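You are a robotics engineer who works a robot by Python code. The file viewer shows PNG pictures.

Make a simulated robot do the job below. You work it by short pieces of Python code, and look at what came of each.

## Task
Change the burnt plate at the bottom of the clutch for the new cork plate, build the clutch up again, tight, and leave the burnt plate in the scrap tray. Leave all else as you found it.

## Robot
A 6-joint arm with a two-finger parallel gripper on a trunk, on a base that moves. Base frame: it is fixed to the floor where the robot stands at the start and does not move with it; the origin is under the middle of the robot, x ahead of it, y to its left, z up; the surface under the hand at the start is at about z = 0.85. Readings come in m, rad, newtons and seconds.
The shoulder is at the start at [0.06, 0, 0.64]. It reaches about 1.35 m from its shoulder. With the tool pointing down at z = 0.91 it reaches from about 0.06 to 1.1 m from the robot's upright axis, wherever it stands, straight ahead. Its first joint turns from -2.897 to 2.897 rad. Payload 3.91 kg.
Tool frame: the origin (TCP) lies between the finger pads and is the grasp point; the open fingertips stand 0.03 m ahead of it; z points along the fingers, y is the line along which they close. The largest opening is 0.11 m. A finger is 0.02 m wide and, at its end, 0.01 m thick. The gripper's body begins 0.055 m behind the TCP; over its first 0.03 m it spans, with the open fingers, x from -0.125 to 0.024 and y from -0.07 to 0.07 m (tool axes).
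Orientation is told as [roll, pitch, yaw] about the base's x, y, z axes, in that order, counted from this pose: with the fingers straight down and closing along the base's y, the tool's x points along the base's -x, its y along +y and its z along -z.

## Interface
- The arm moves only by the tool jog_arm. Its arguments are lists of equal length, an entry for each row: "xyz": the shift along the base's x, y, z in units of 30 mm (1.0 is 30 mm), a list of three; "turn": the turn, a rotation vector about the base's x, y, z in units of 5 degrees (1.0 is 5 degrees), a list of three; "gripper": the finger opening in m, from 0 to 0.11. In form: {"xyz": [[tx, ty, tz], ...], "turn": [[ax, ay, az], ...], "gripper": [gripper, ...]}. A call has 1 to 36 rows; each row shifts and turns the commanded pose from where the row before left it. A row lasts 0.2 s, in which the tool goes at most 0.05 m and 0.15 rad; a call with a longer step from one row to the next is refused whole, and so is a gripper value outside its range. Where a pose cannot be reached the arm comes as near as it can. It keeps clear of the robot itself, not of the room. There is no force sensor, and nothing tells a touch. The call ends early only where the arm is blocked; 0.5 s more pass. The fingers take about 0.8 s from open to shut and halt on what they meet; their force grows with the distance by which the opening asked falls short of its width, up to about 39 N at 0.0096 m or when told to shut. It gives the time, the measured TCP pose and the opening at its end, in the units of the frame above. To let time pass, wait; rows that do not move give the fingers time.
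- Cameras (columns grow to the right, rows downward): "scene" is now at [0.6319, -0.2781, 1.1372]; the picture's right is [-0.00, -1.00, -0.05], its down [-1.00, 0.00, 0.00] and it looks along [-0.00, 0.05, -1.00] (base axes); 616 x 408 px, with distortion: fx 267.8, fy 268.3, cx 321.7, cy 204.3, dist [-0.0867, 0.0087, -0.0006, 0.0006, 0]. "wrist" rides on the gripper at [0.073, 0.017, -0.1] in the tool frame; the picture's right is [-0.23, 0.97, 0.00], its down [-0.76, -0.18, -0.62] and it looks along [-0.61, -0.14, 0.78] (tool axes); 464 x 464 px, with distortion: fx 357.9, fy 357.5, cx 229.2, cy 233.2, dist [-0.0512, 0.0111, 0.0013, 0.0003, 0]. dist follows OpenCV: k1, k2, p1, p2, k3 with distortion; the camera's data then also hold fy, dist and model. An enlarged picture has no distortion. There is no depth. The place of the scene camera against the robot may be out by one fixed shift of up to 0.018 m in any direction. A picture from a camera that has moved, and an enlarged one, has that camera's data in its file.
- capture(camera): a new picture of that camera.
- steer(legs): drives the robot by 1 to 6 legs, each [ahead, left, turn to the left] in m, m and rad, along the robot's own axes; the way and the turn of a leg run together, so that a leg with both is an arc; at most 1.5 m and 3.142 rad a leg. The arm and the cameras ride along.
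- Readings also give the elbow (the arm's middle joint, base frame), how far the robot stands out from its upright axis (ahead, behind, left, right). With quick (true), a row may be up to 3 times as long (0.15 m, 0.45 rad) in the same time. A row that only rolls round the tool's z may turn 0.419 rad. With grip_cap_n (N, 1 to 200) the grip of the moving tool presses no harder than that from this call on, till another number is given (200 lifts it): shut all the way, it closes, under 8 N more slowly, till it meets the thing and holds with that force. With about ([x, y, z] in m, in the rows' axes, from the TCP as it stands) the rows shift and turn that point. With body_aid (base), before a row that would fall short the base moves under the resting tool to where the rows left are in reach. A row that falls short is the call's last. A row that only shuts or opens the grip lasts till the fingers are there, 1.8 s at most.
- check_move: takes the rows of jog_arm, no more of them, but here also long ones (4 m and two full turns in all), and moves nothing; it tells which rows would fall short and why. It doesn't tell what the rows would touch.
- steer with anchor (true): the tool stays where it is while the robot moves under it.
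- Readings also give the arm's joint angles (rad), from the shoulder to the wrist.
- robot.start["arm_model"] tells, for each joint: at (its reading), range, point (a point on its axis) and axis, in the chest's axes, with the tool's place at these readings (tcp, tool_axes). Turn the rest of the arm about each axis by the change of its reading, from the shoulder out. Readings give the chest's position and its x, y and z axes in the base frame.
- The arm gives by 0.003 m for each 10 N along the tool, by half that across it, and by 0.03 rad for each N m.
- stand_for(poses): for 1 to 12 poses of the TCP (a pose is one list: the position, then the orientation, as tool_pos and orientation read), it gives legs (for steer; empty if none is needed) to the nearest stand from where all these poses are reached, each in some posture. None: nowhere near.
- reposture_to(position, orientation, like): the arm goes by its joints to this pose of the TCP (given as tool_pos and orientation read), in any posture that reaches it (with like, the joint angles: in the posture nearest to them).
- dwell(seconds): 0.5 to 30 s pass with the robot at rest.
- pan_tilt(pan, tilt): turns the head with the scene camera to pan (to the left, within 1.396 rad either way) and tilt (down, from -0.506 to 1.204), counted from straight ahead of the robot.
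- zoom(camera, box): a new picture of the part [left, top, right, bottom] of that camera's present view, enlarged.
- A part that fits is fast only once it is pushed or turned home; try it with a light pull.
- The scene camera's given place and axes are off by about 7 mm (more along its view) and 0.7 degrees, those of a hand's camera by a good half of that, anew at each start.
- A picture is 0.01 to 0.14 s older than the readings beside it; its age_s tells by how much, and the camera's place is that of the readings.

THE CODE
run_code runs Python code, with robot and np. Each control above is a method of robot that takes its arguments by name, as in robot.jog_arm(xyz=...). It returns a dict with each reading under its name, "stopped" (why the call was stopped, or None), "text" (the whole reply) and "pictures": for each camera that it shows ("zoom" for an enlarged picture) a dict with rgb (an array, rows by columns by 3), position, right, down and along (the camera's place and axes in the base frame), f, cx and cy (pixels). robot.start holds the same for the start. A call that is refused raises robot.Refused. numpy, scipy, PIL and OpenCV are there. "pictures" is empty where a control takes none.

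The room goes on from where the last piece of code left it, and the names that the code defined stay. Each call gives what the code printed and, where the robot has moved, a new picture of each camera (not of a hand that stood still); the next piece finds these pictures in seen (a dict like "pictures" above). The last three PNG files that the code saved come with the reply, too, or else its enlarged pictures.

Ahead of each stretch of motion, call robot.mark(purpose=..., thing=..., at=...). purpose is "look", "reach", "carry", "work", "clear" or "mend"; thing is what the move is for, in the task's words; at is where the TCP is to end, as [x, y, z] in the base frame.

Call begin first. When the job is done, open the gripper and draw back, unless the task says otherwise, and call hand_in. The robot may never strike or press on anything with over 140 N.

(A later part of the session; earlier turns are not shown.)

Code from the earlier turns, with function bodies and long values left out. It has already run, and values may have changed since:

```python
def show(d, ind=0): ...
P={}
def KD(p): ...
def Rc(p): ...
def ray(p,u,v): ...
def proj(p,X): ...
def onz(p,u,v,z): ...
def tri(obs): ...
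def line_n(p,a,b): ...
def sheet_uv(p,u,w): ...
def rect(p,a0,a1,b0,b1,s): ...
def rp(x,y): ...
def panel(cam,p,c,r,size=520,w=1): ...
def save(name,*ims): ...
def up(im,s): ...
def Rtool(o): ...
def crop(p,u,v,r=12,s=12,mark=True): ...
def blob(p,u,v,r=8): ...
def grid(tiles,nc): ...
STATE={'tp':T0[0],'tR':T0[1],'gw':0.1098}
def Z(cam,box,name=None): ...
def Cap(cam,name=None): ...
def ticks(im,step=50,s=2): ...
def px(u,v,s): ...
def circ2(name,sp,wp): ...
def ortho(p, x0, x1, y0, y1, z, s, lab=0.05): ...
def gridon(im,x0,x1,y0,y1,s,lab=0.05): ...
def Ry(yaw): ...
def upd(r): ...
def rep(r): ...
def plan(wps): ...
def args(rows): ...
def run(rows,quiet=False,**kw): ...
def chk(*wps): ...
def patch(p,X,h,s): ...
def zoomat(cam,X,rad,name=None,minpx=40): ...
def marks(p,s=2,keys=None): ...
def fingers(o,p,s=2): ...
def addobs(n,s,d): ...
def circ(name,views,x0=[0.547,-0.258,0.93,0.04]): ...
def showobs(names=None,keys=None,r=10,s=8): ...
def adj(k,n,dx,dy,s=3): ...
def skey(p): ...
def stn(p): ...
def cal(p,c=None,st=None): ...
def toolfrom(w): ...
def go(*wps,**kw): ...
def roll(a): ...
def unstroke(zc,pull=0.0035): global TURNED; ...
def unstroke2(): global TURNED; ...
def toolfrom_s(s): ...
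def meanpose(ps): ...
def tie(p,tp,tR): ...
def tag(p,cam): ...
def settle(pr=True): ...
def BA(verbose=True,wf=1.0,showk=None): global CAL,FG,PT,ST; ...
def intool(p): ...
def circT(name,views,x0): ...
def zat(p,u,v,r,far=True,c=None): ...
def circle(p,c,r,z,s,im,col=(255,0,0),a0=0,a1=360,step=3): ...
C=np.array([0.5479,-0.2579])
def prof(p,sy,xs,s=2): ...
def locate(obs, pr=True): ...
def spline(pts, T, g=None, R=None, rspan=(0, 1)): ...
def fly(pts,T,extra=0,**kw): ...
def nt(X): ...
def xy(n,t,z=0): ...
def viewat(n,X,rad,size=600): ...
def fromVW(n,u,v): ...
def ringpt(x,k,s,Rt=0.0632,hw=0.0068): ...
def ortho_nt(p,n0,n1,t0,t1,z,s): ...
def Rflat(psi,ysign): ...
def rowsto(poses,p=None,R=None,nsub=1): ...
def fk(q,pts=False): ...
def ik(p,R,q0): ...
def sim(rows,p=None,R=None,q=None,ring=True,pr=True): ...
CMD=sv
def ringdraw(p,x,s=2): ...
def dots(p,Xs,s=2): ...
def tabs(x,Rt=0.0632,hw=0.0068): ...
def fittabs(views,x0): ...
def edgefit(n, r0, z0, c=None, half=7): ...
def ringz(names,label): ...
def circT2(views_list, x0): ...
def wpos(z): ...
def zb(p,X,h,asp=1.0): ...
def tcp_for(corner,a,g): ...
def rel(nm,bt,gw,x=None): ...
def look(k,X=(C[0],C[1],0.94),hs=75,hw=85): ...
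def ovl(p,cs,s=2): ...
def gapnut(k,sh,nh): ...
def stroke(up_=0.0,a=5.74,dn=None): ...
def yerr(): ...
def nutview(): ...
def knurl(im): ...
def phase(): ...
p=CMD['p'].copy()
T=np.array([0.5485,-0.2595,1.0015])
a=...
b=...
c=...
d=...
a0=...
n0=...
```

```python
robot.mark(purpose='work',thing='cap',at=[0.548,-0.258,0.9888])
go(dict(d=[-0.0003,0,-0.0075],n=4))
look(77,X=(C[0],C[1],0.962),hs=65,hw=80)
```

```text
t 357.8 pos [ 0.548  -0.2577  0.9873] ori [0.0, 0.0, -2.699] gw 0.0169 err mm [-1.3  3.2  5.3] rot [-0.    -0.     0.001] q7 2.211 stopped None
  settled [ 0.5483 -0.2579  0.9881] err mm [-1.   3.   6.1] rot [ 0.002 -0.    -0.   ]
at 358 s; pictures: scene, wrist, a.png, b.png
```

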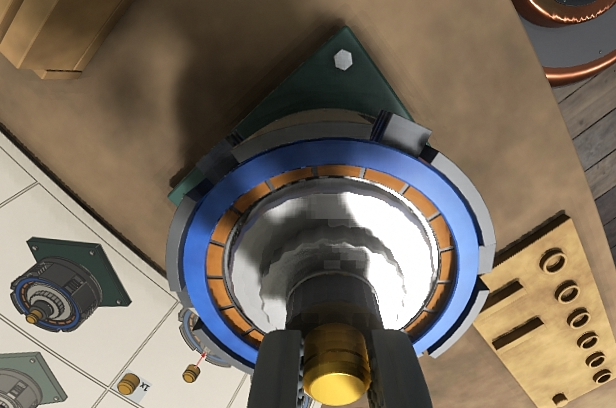

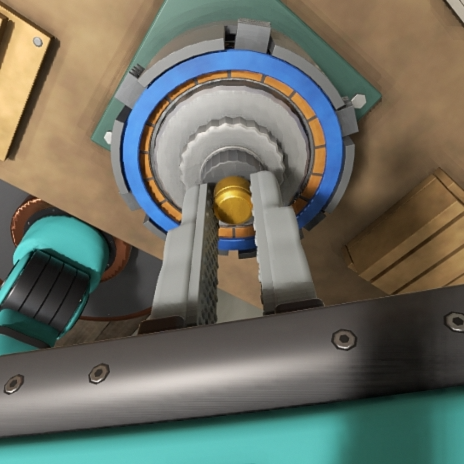

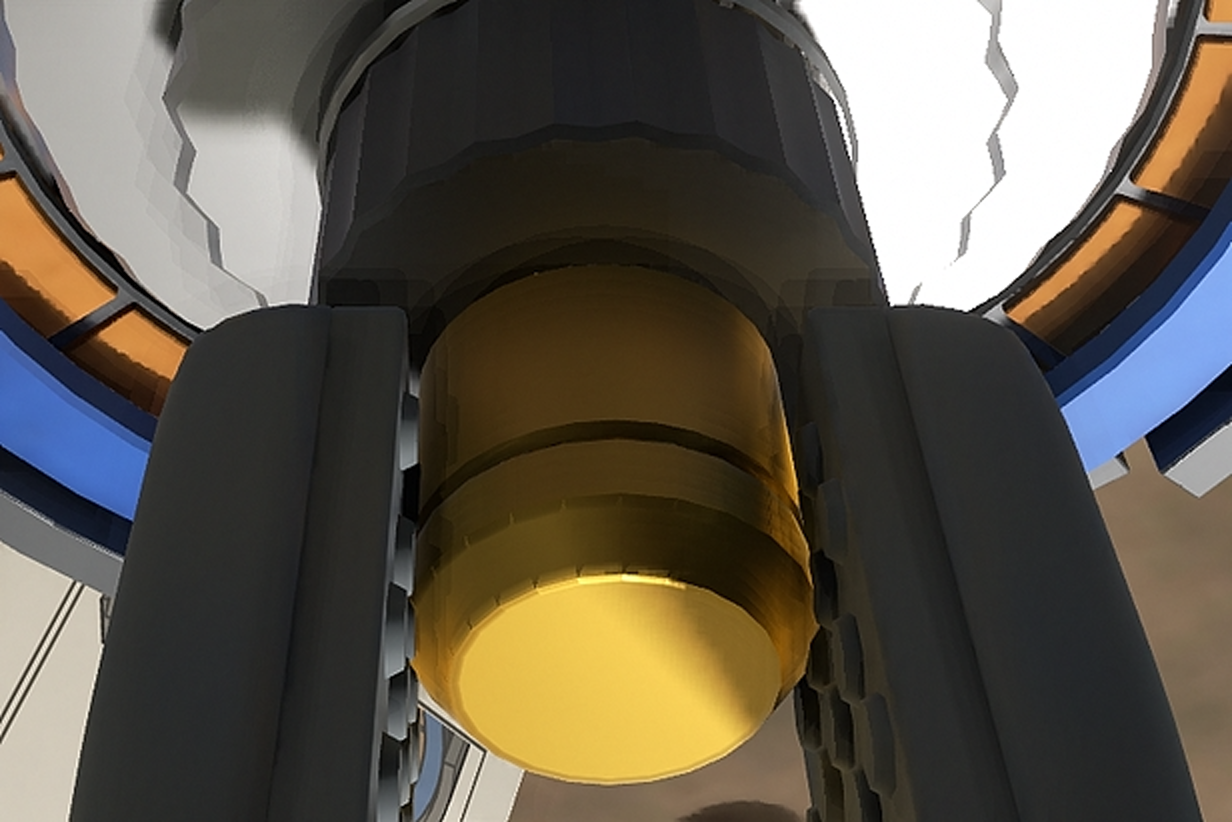

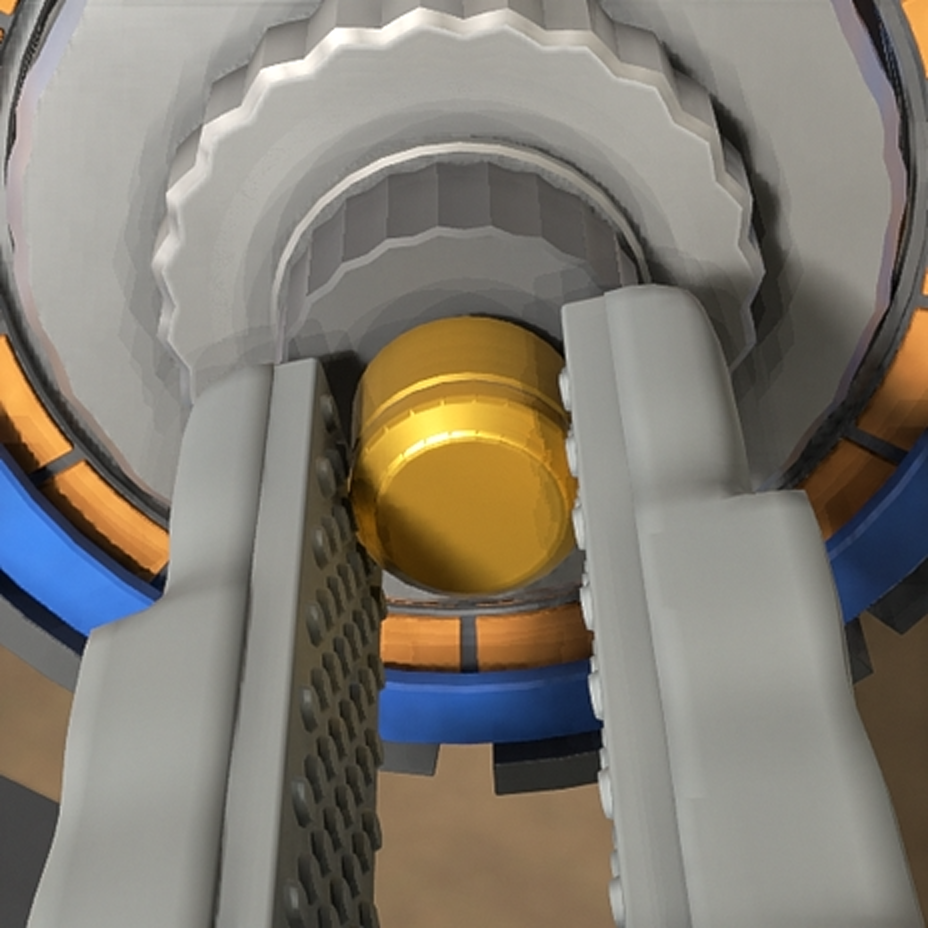

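```python
a=circ('cap top',[('s77z',2,[(458,680),(781,678),(618,581),(620,778),(505,612),(735,608)]),('w77z',2,[(378,515),(563,512),(470,441),(472,588)])],[0.548,-0.258,0.969,0.007])
c=circ('nut top',[('s77z',2,[(345,250),(405,190),(478,158),(555,139),(637,137),(715,153),(787,185),(842,238)]),('w77z',2,[(310,298),(345,262),(390,243),(441,233),(492,233),(542,245),(585,270)])],[0.548,-0.258,0.953,0.0147])
print('cap top over nut top',a[2]-c[2])
```

```text
cap top [ 0.5483 -0.2579  0.9686  0.0066] 0.0001
nut top [ 0.5484 -0.2577  0.9525  0.0146] 0.0004
cap top over nut top 0.016111162444430116
at 358 s; pictures: none, as the robot has not moved
```

```python
go(dict(d=[0,0,0.0075],n=3))
look(78,X=(C[0],C[1],0.962),hs=65,hw=80)
```

```text
t 358.7 pos [ 0.548  -0.2576  0.9875] ori [-0.002, -0.001, -2.699] gw 0.0169 err mm [-1.3  3.3 -2. ] rot [0.001 0.002 0.001] q7 2.211 stopped None
  settled [ 0.5483 -0.2578  0.9883] err mm [-1.   3.1 -1.2] rot [ 0.003  0.002 -0.001]
at 359 s; pictures: scene, wrist, a.png, b.png
```

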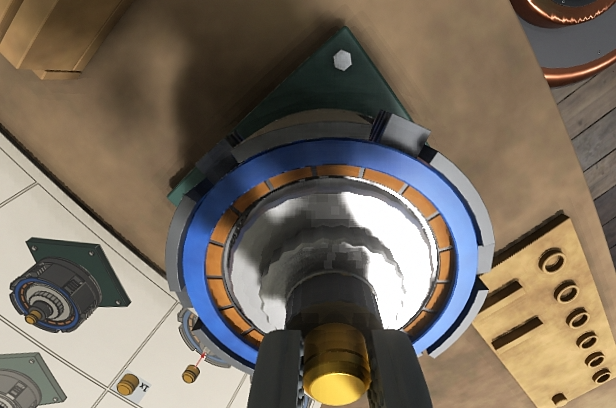

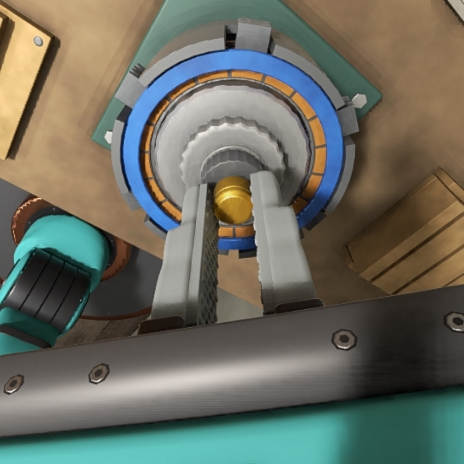

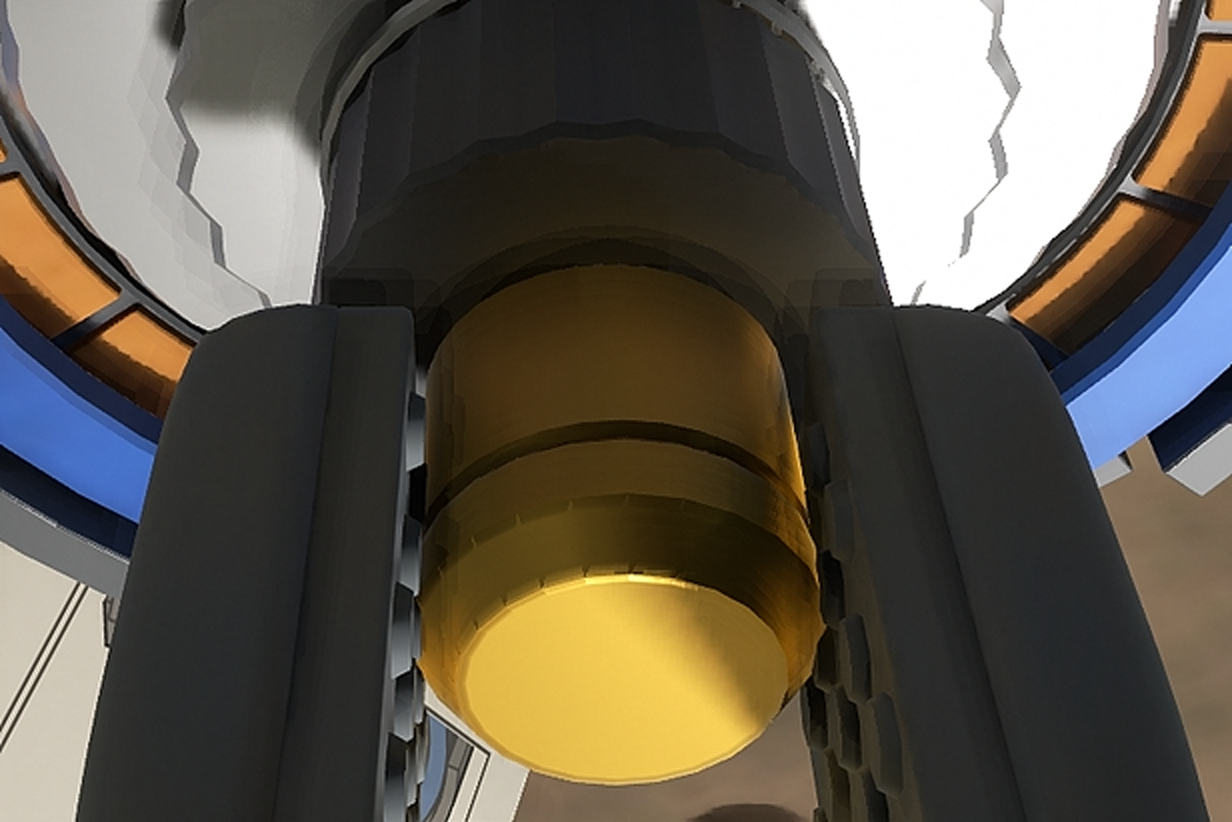

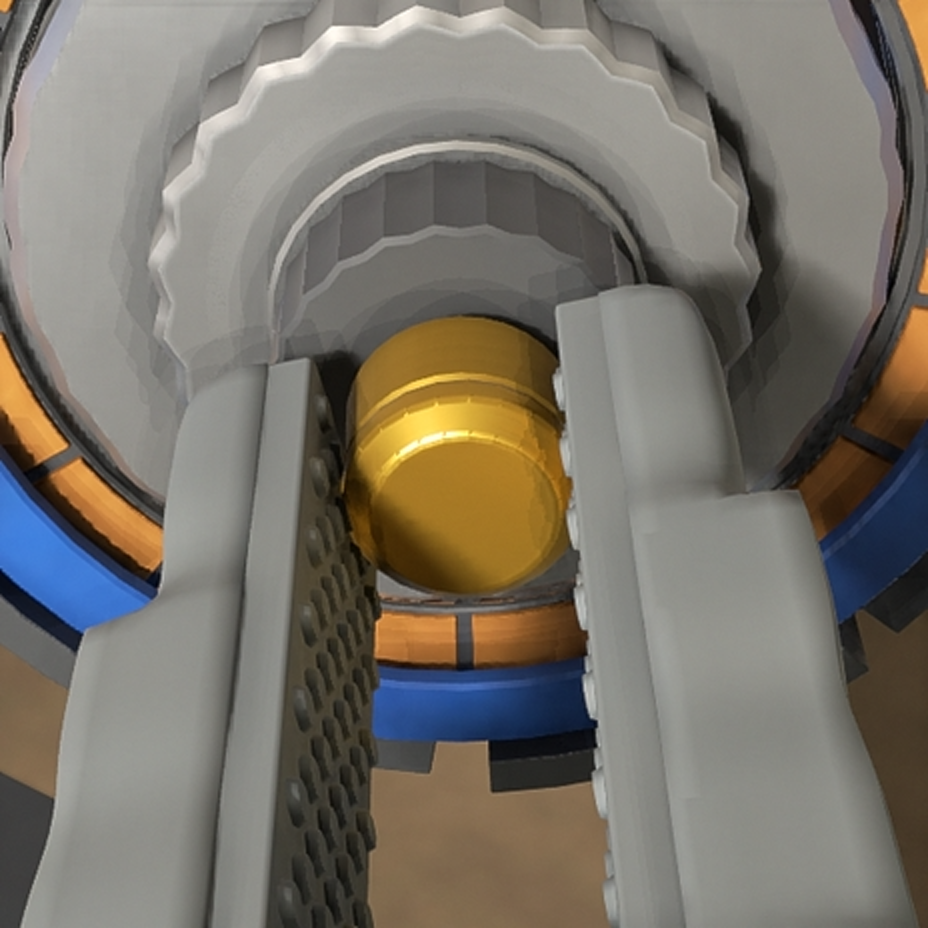

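```python
robot.mark(purpose='clear',thing='cap',at=[0.56,-0.20,1.17])
go(dict(g=0.06,d=[0,0,-0.001],n=2),quiet=True)
p=CMD['p'].copy()
fly([p+[0,0,0.04],(0.552,-0.24,1.10),(0.56,-0.20,1.17)],1.8,g=0.08)
s=Cap('scene','s79'); w=Cap('wrist','w79')
sz=Z('scene',zb(s,(C[0],C[1],0.93),52,1.5),'s79z')
print('tray px',proj(cal(s),[0.85,-0.09,0.86]),proj(cal(w),[0.85,-0.09,0.86]))
save('a',up(s['rgb'],2)); save('b',up(sz['rgb'],2)); save('c',up(w['rgb'],2))
```

```text
max step 0.0328 0.0
t 362.0 pos [ 0.5603 -0.1995  1.1711] ori [0.0, -0.002, -2.702] gw 0.0799 err mm [0.3 0.5 1.1] rot [-0.001  0.002 -0.002] q7 2.321 stopped None
  settled [ 0.5602 -0.1989  1.1715] err mm [0.2 1.1 1.5] rot [-0.     0.002 -0.002]
tray px [[306.626  328.4225]] [[ 136.359  -624.4469]]
at 362 s; pictures: scene, wrist, a.png, b.png, c.png
```

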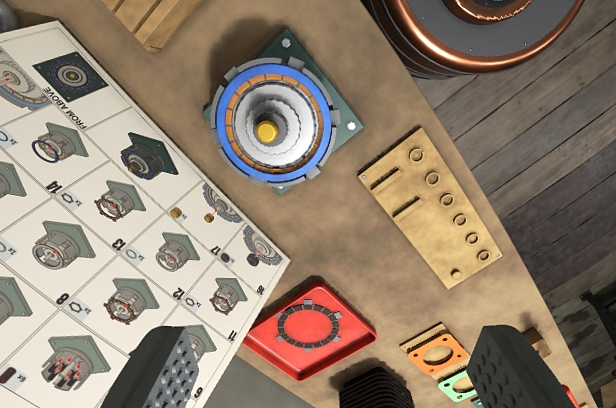

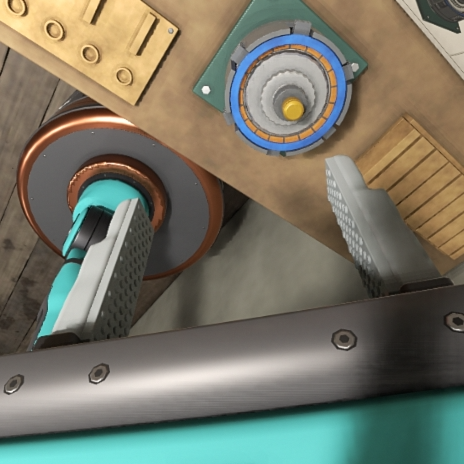

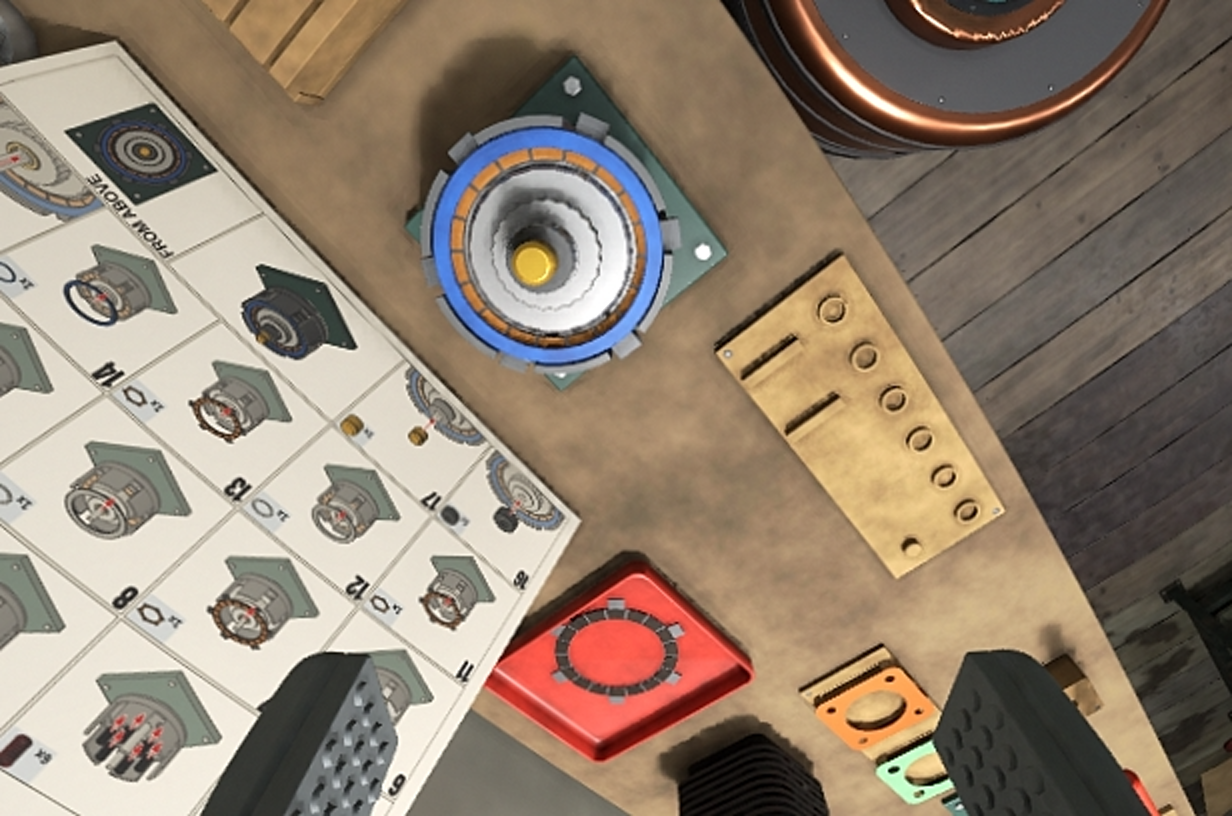

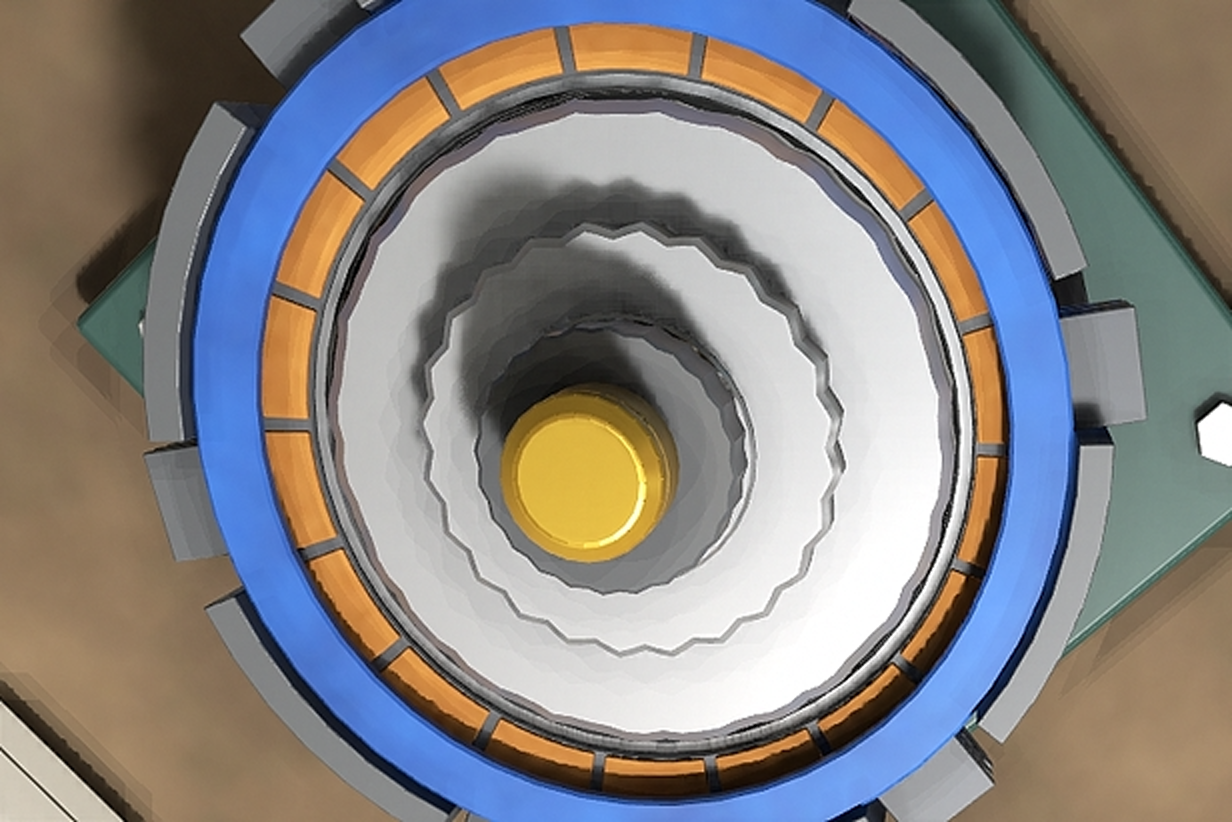

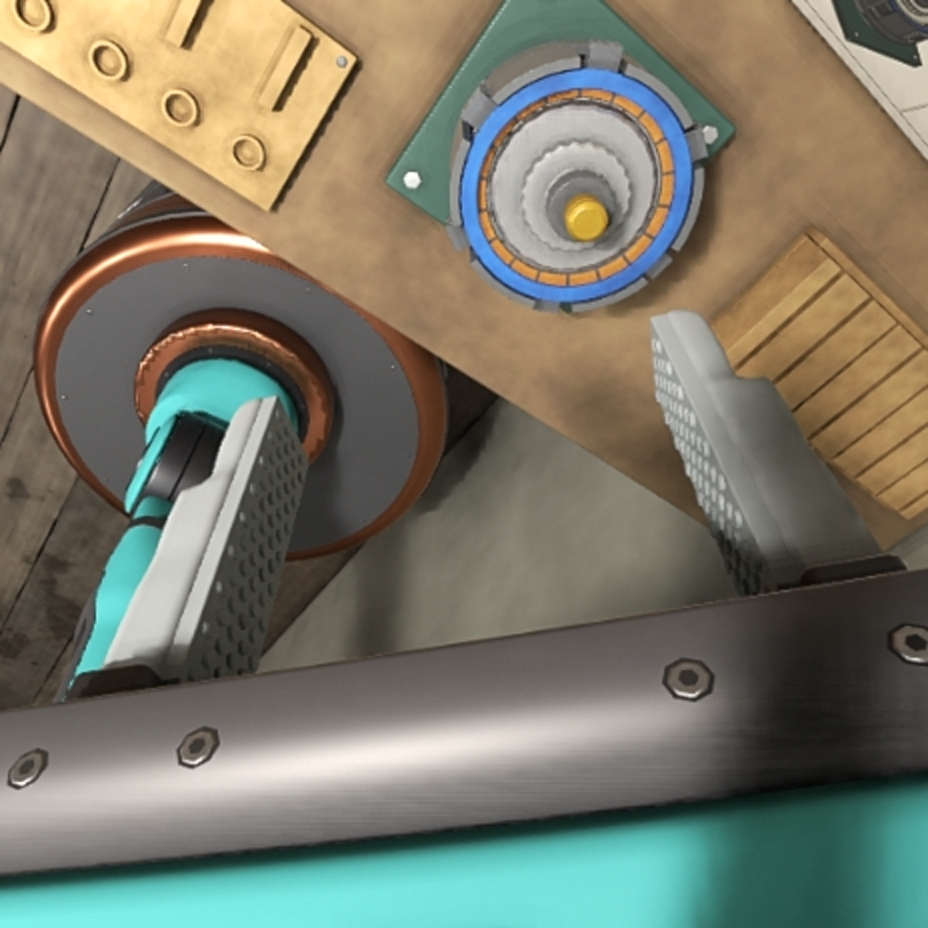

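```python
st=robot.start['pictures']
save('a',up(st['scene']['rgb'],1.5),up(st['wrist']['rgb'],1.5))
save('b',up(P['s5']['rgb'],1.5),up(P['w5']['rgb'],1.5))
save('c',up(Z('scene',[235,265,385,390])['rgb'],2))
```

```text
at 362 s; pictures: a.png, b.png, c.png
```

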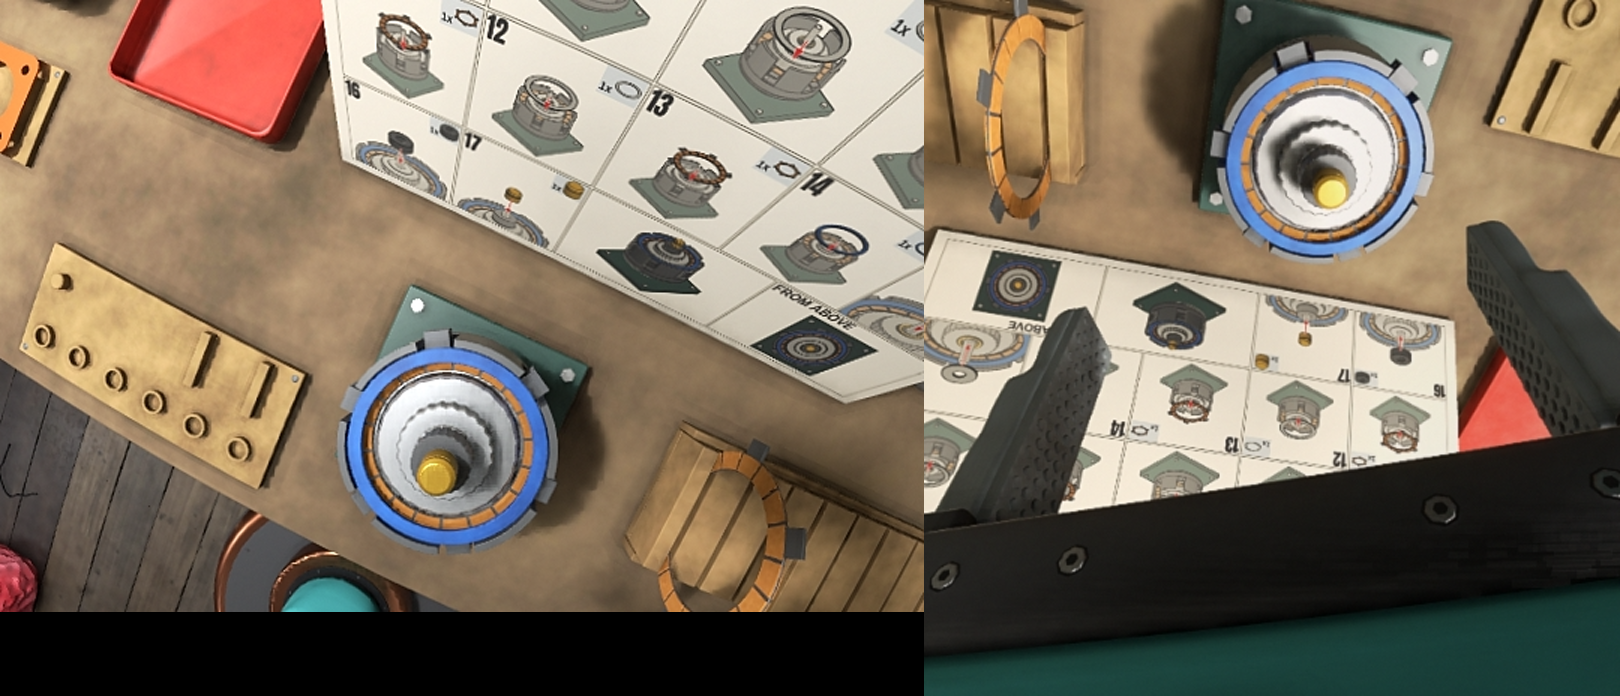

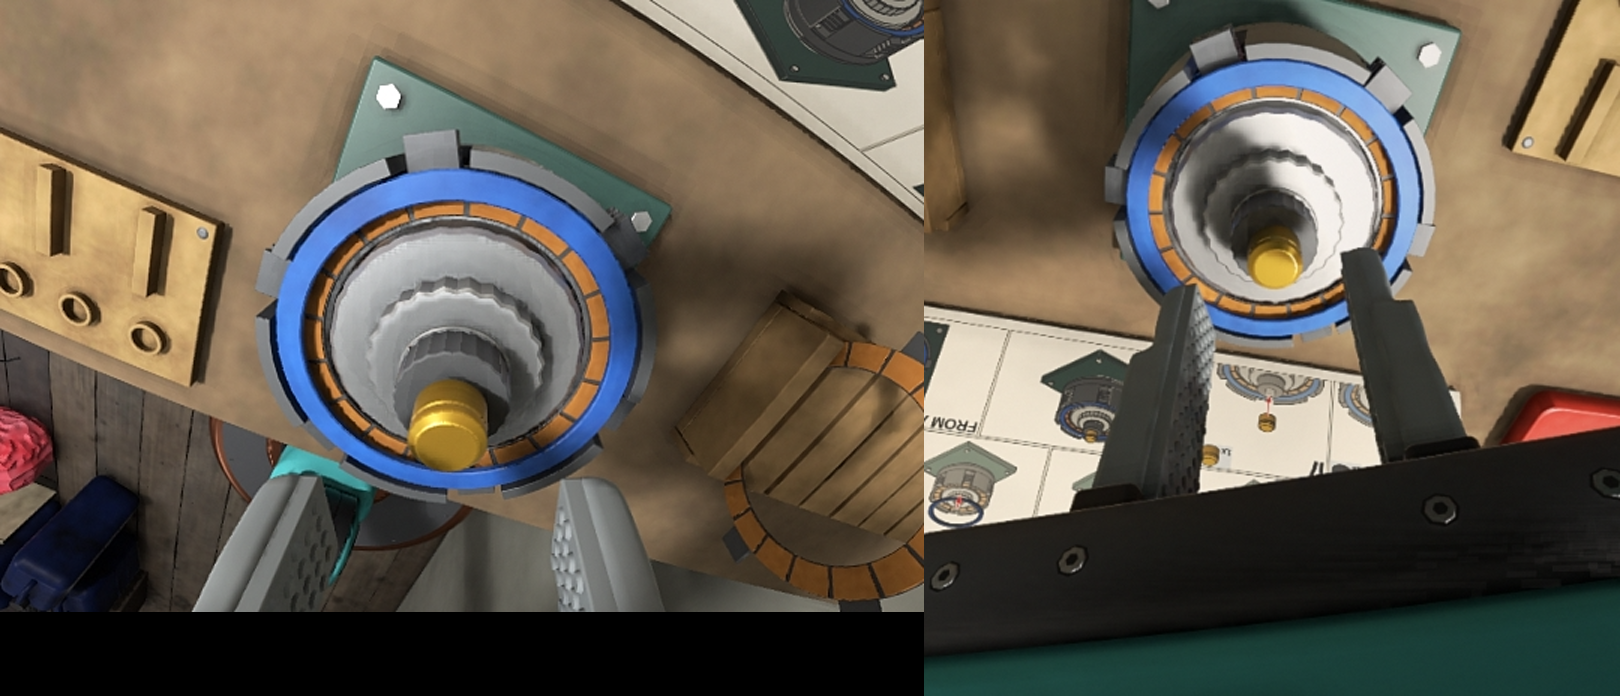

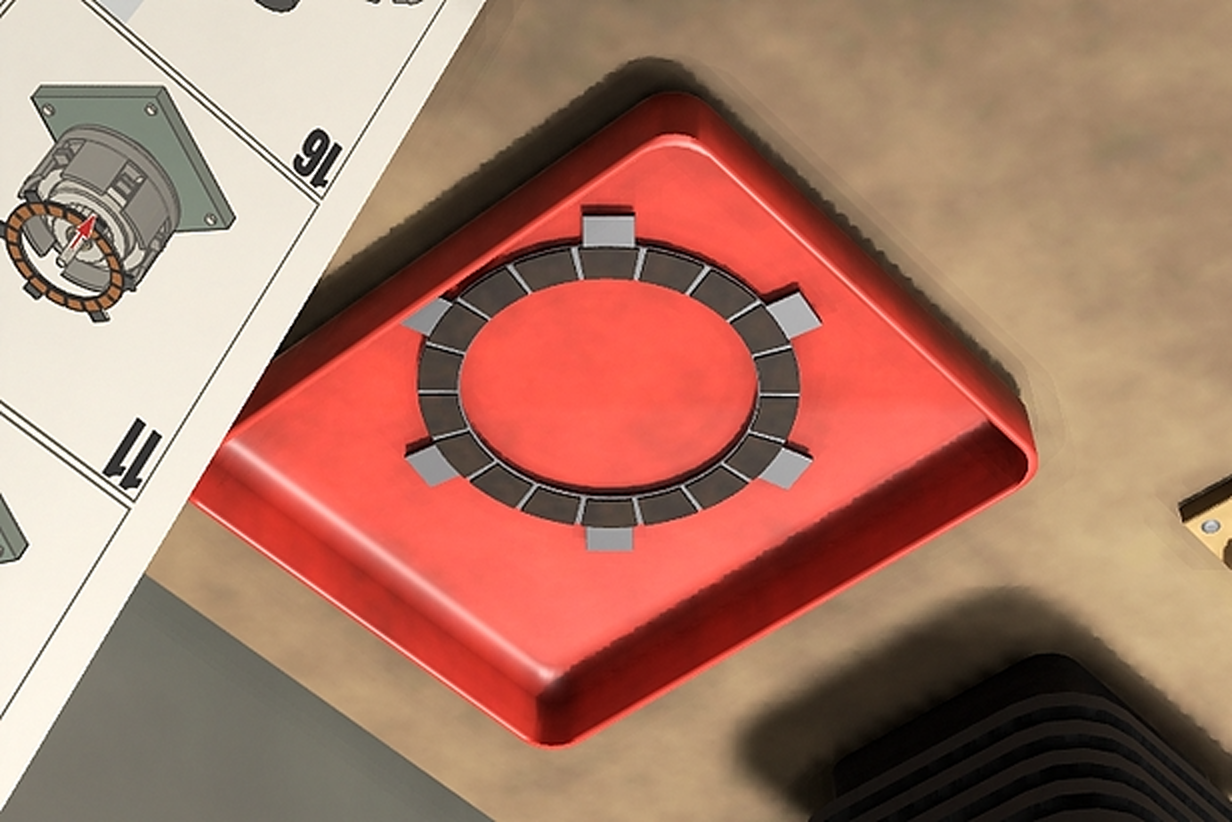

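Request:
hand_in()

```text
Handed in.
```

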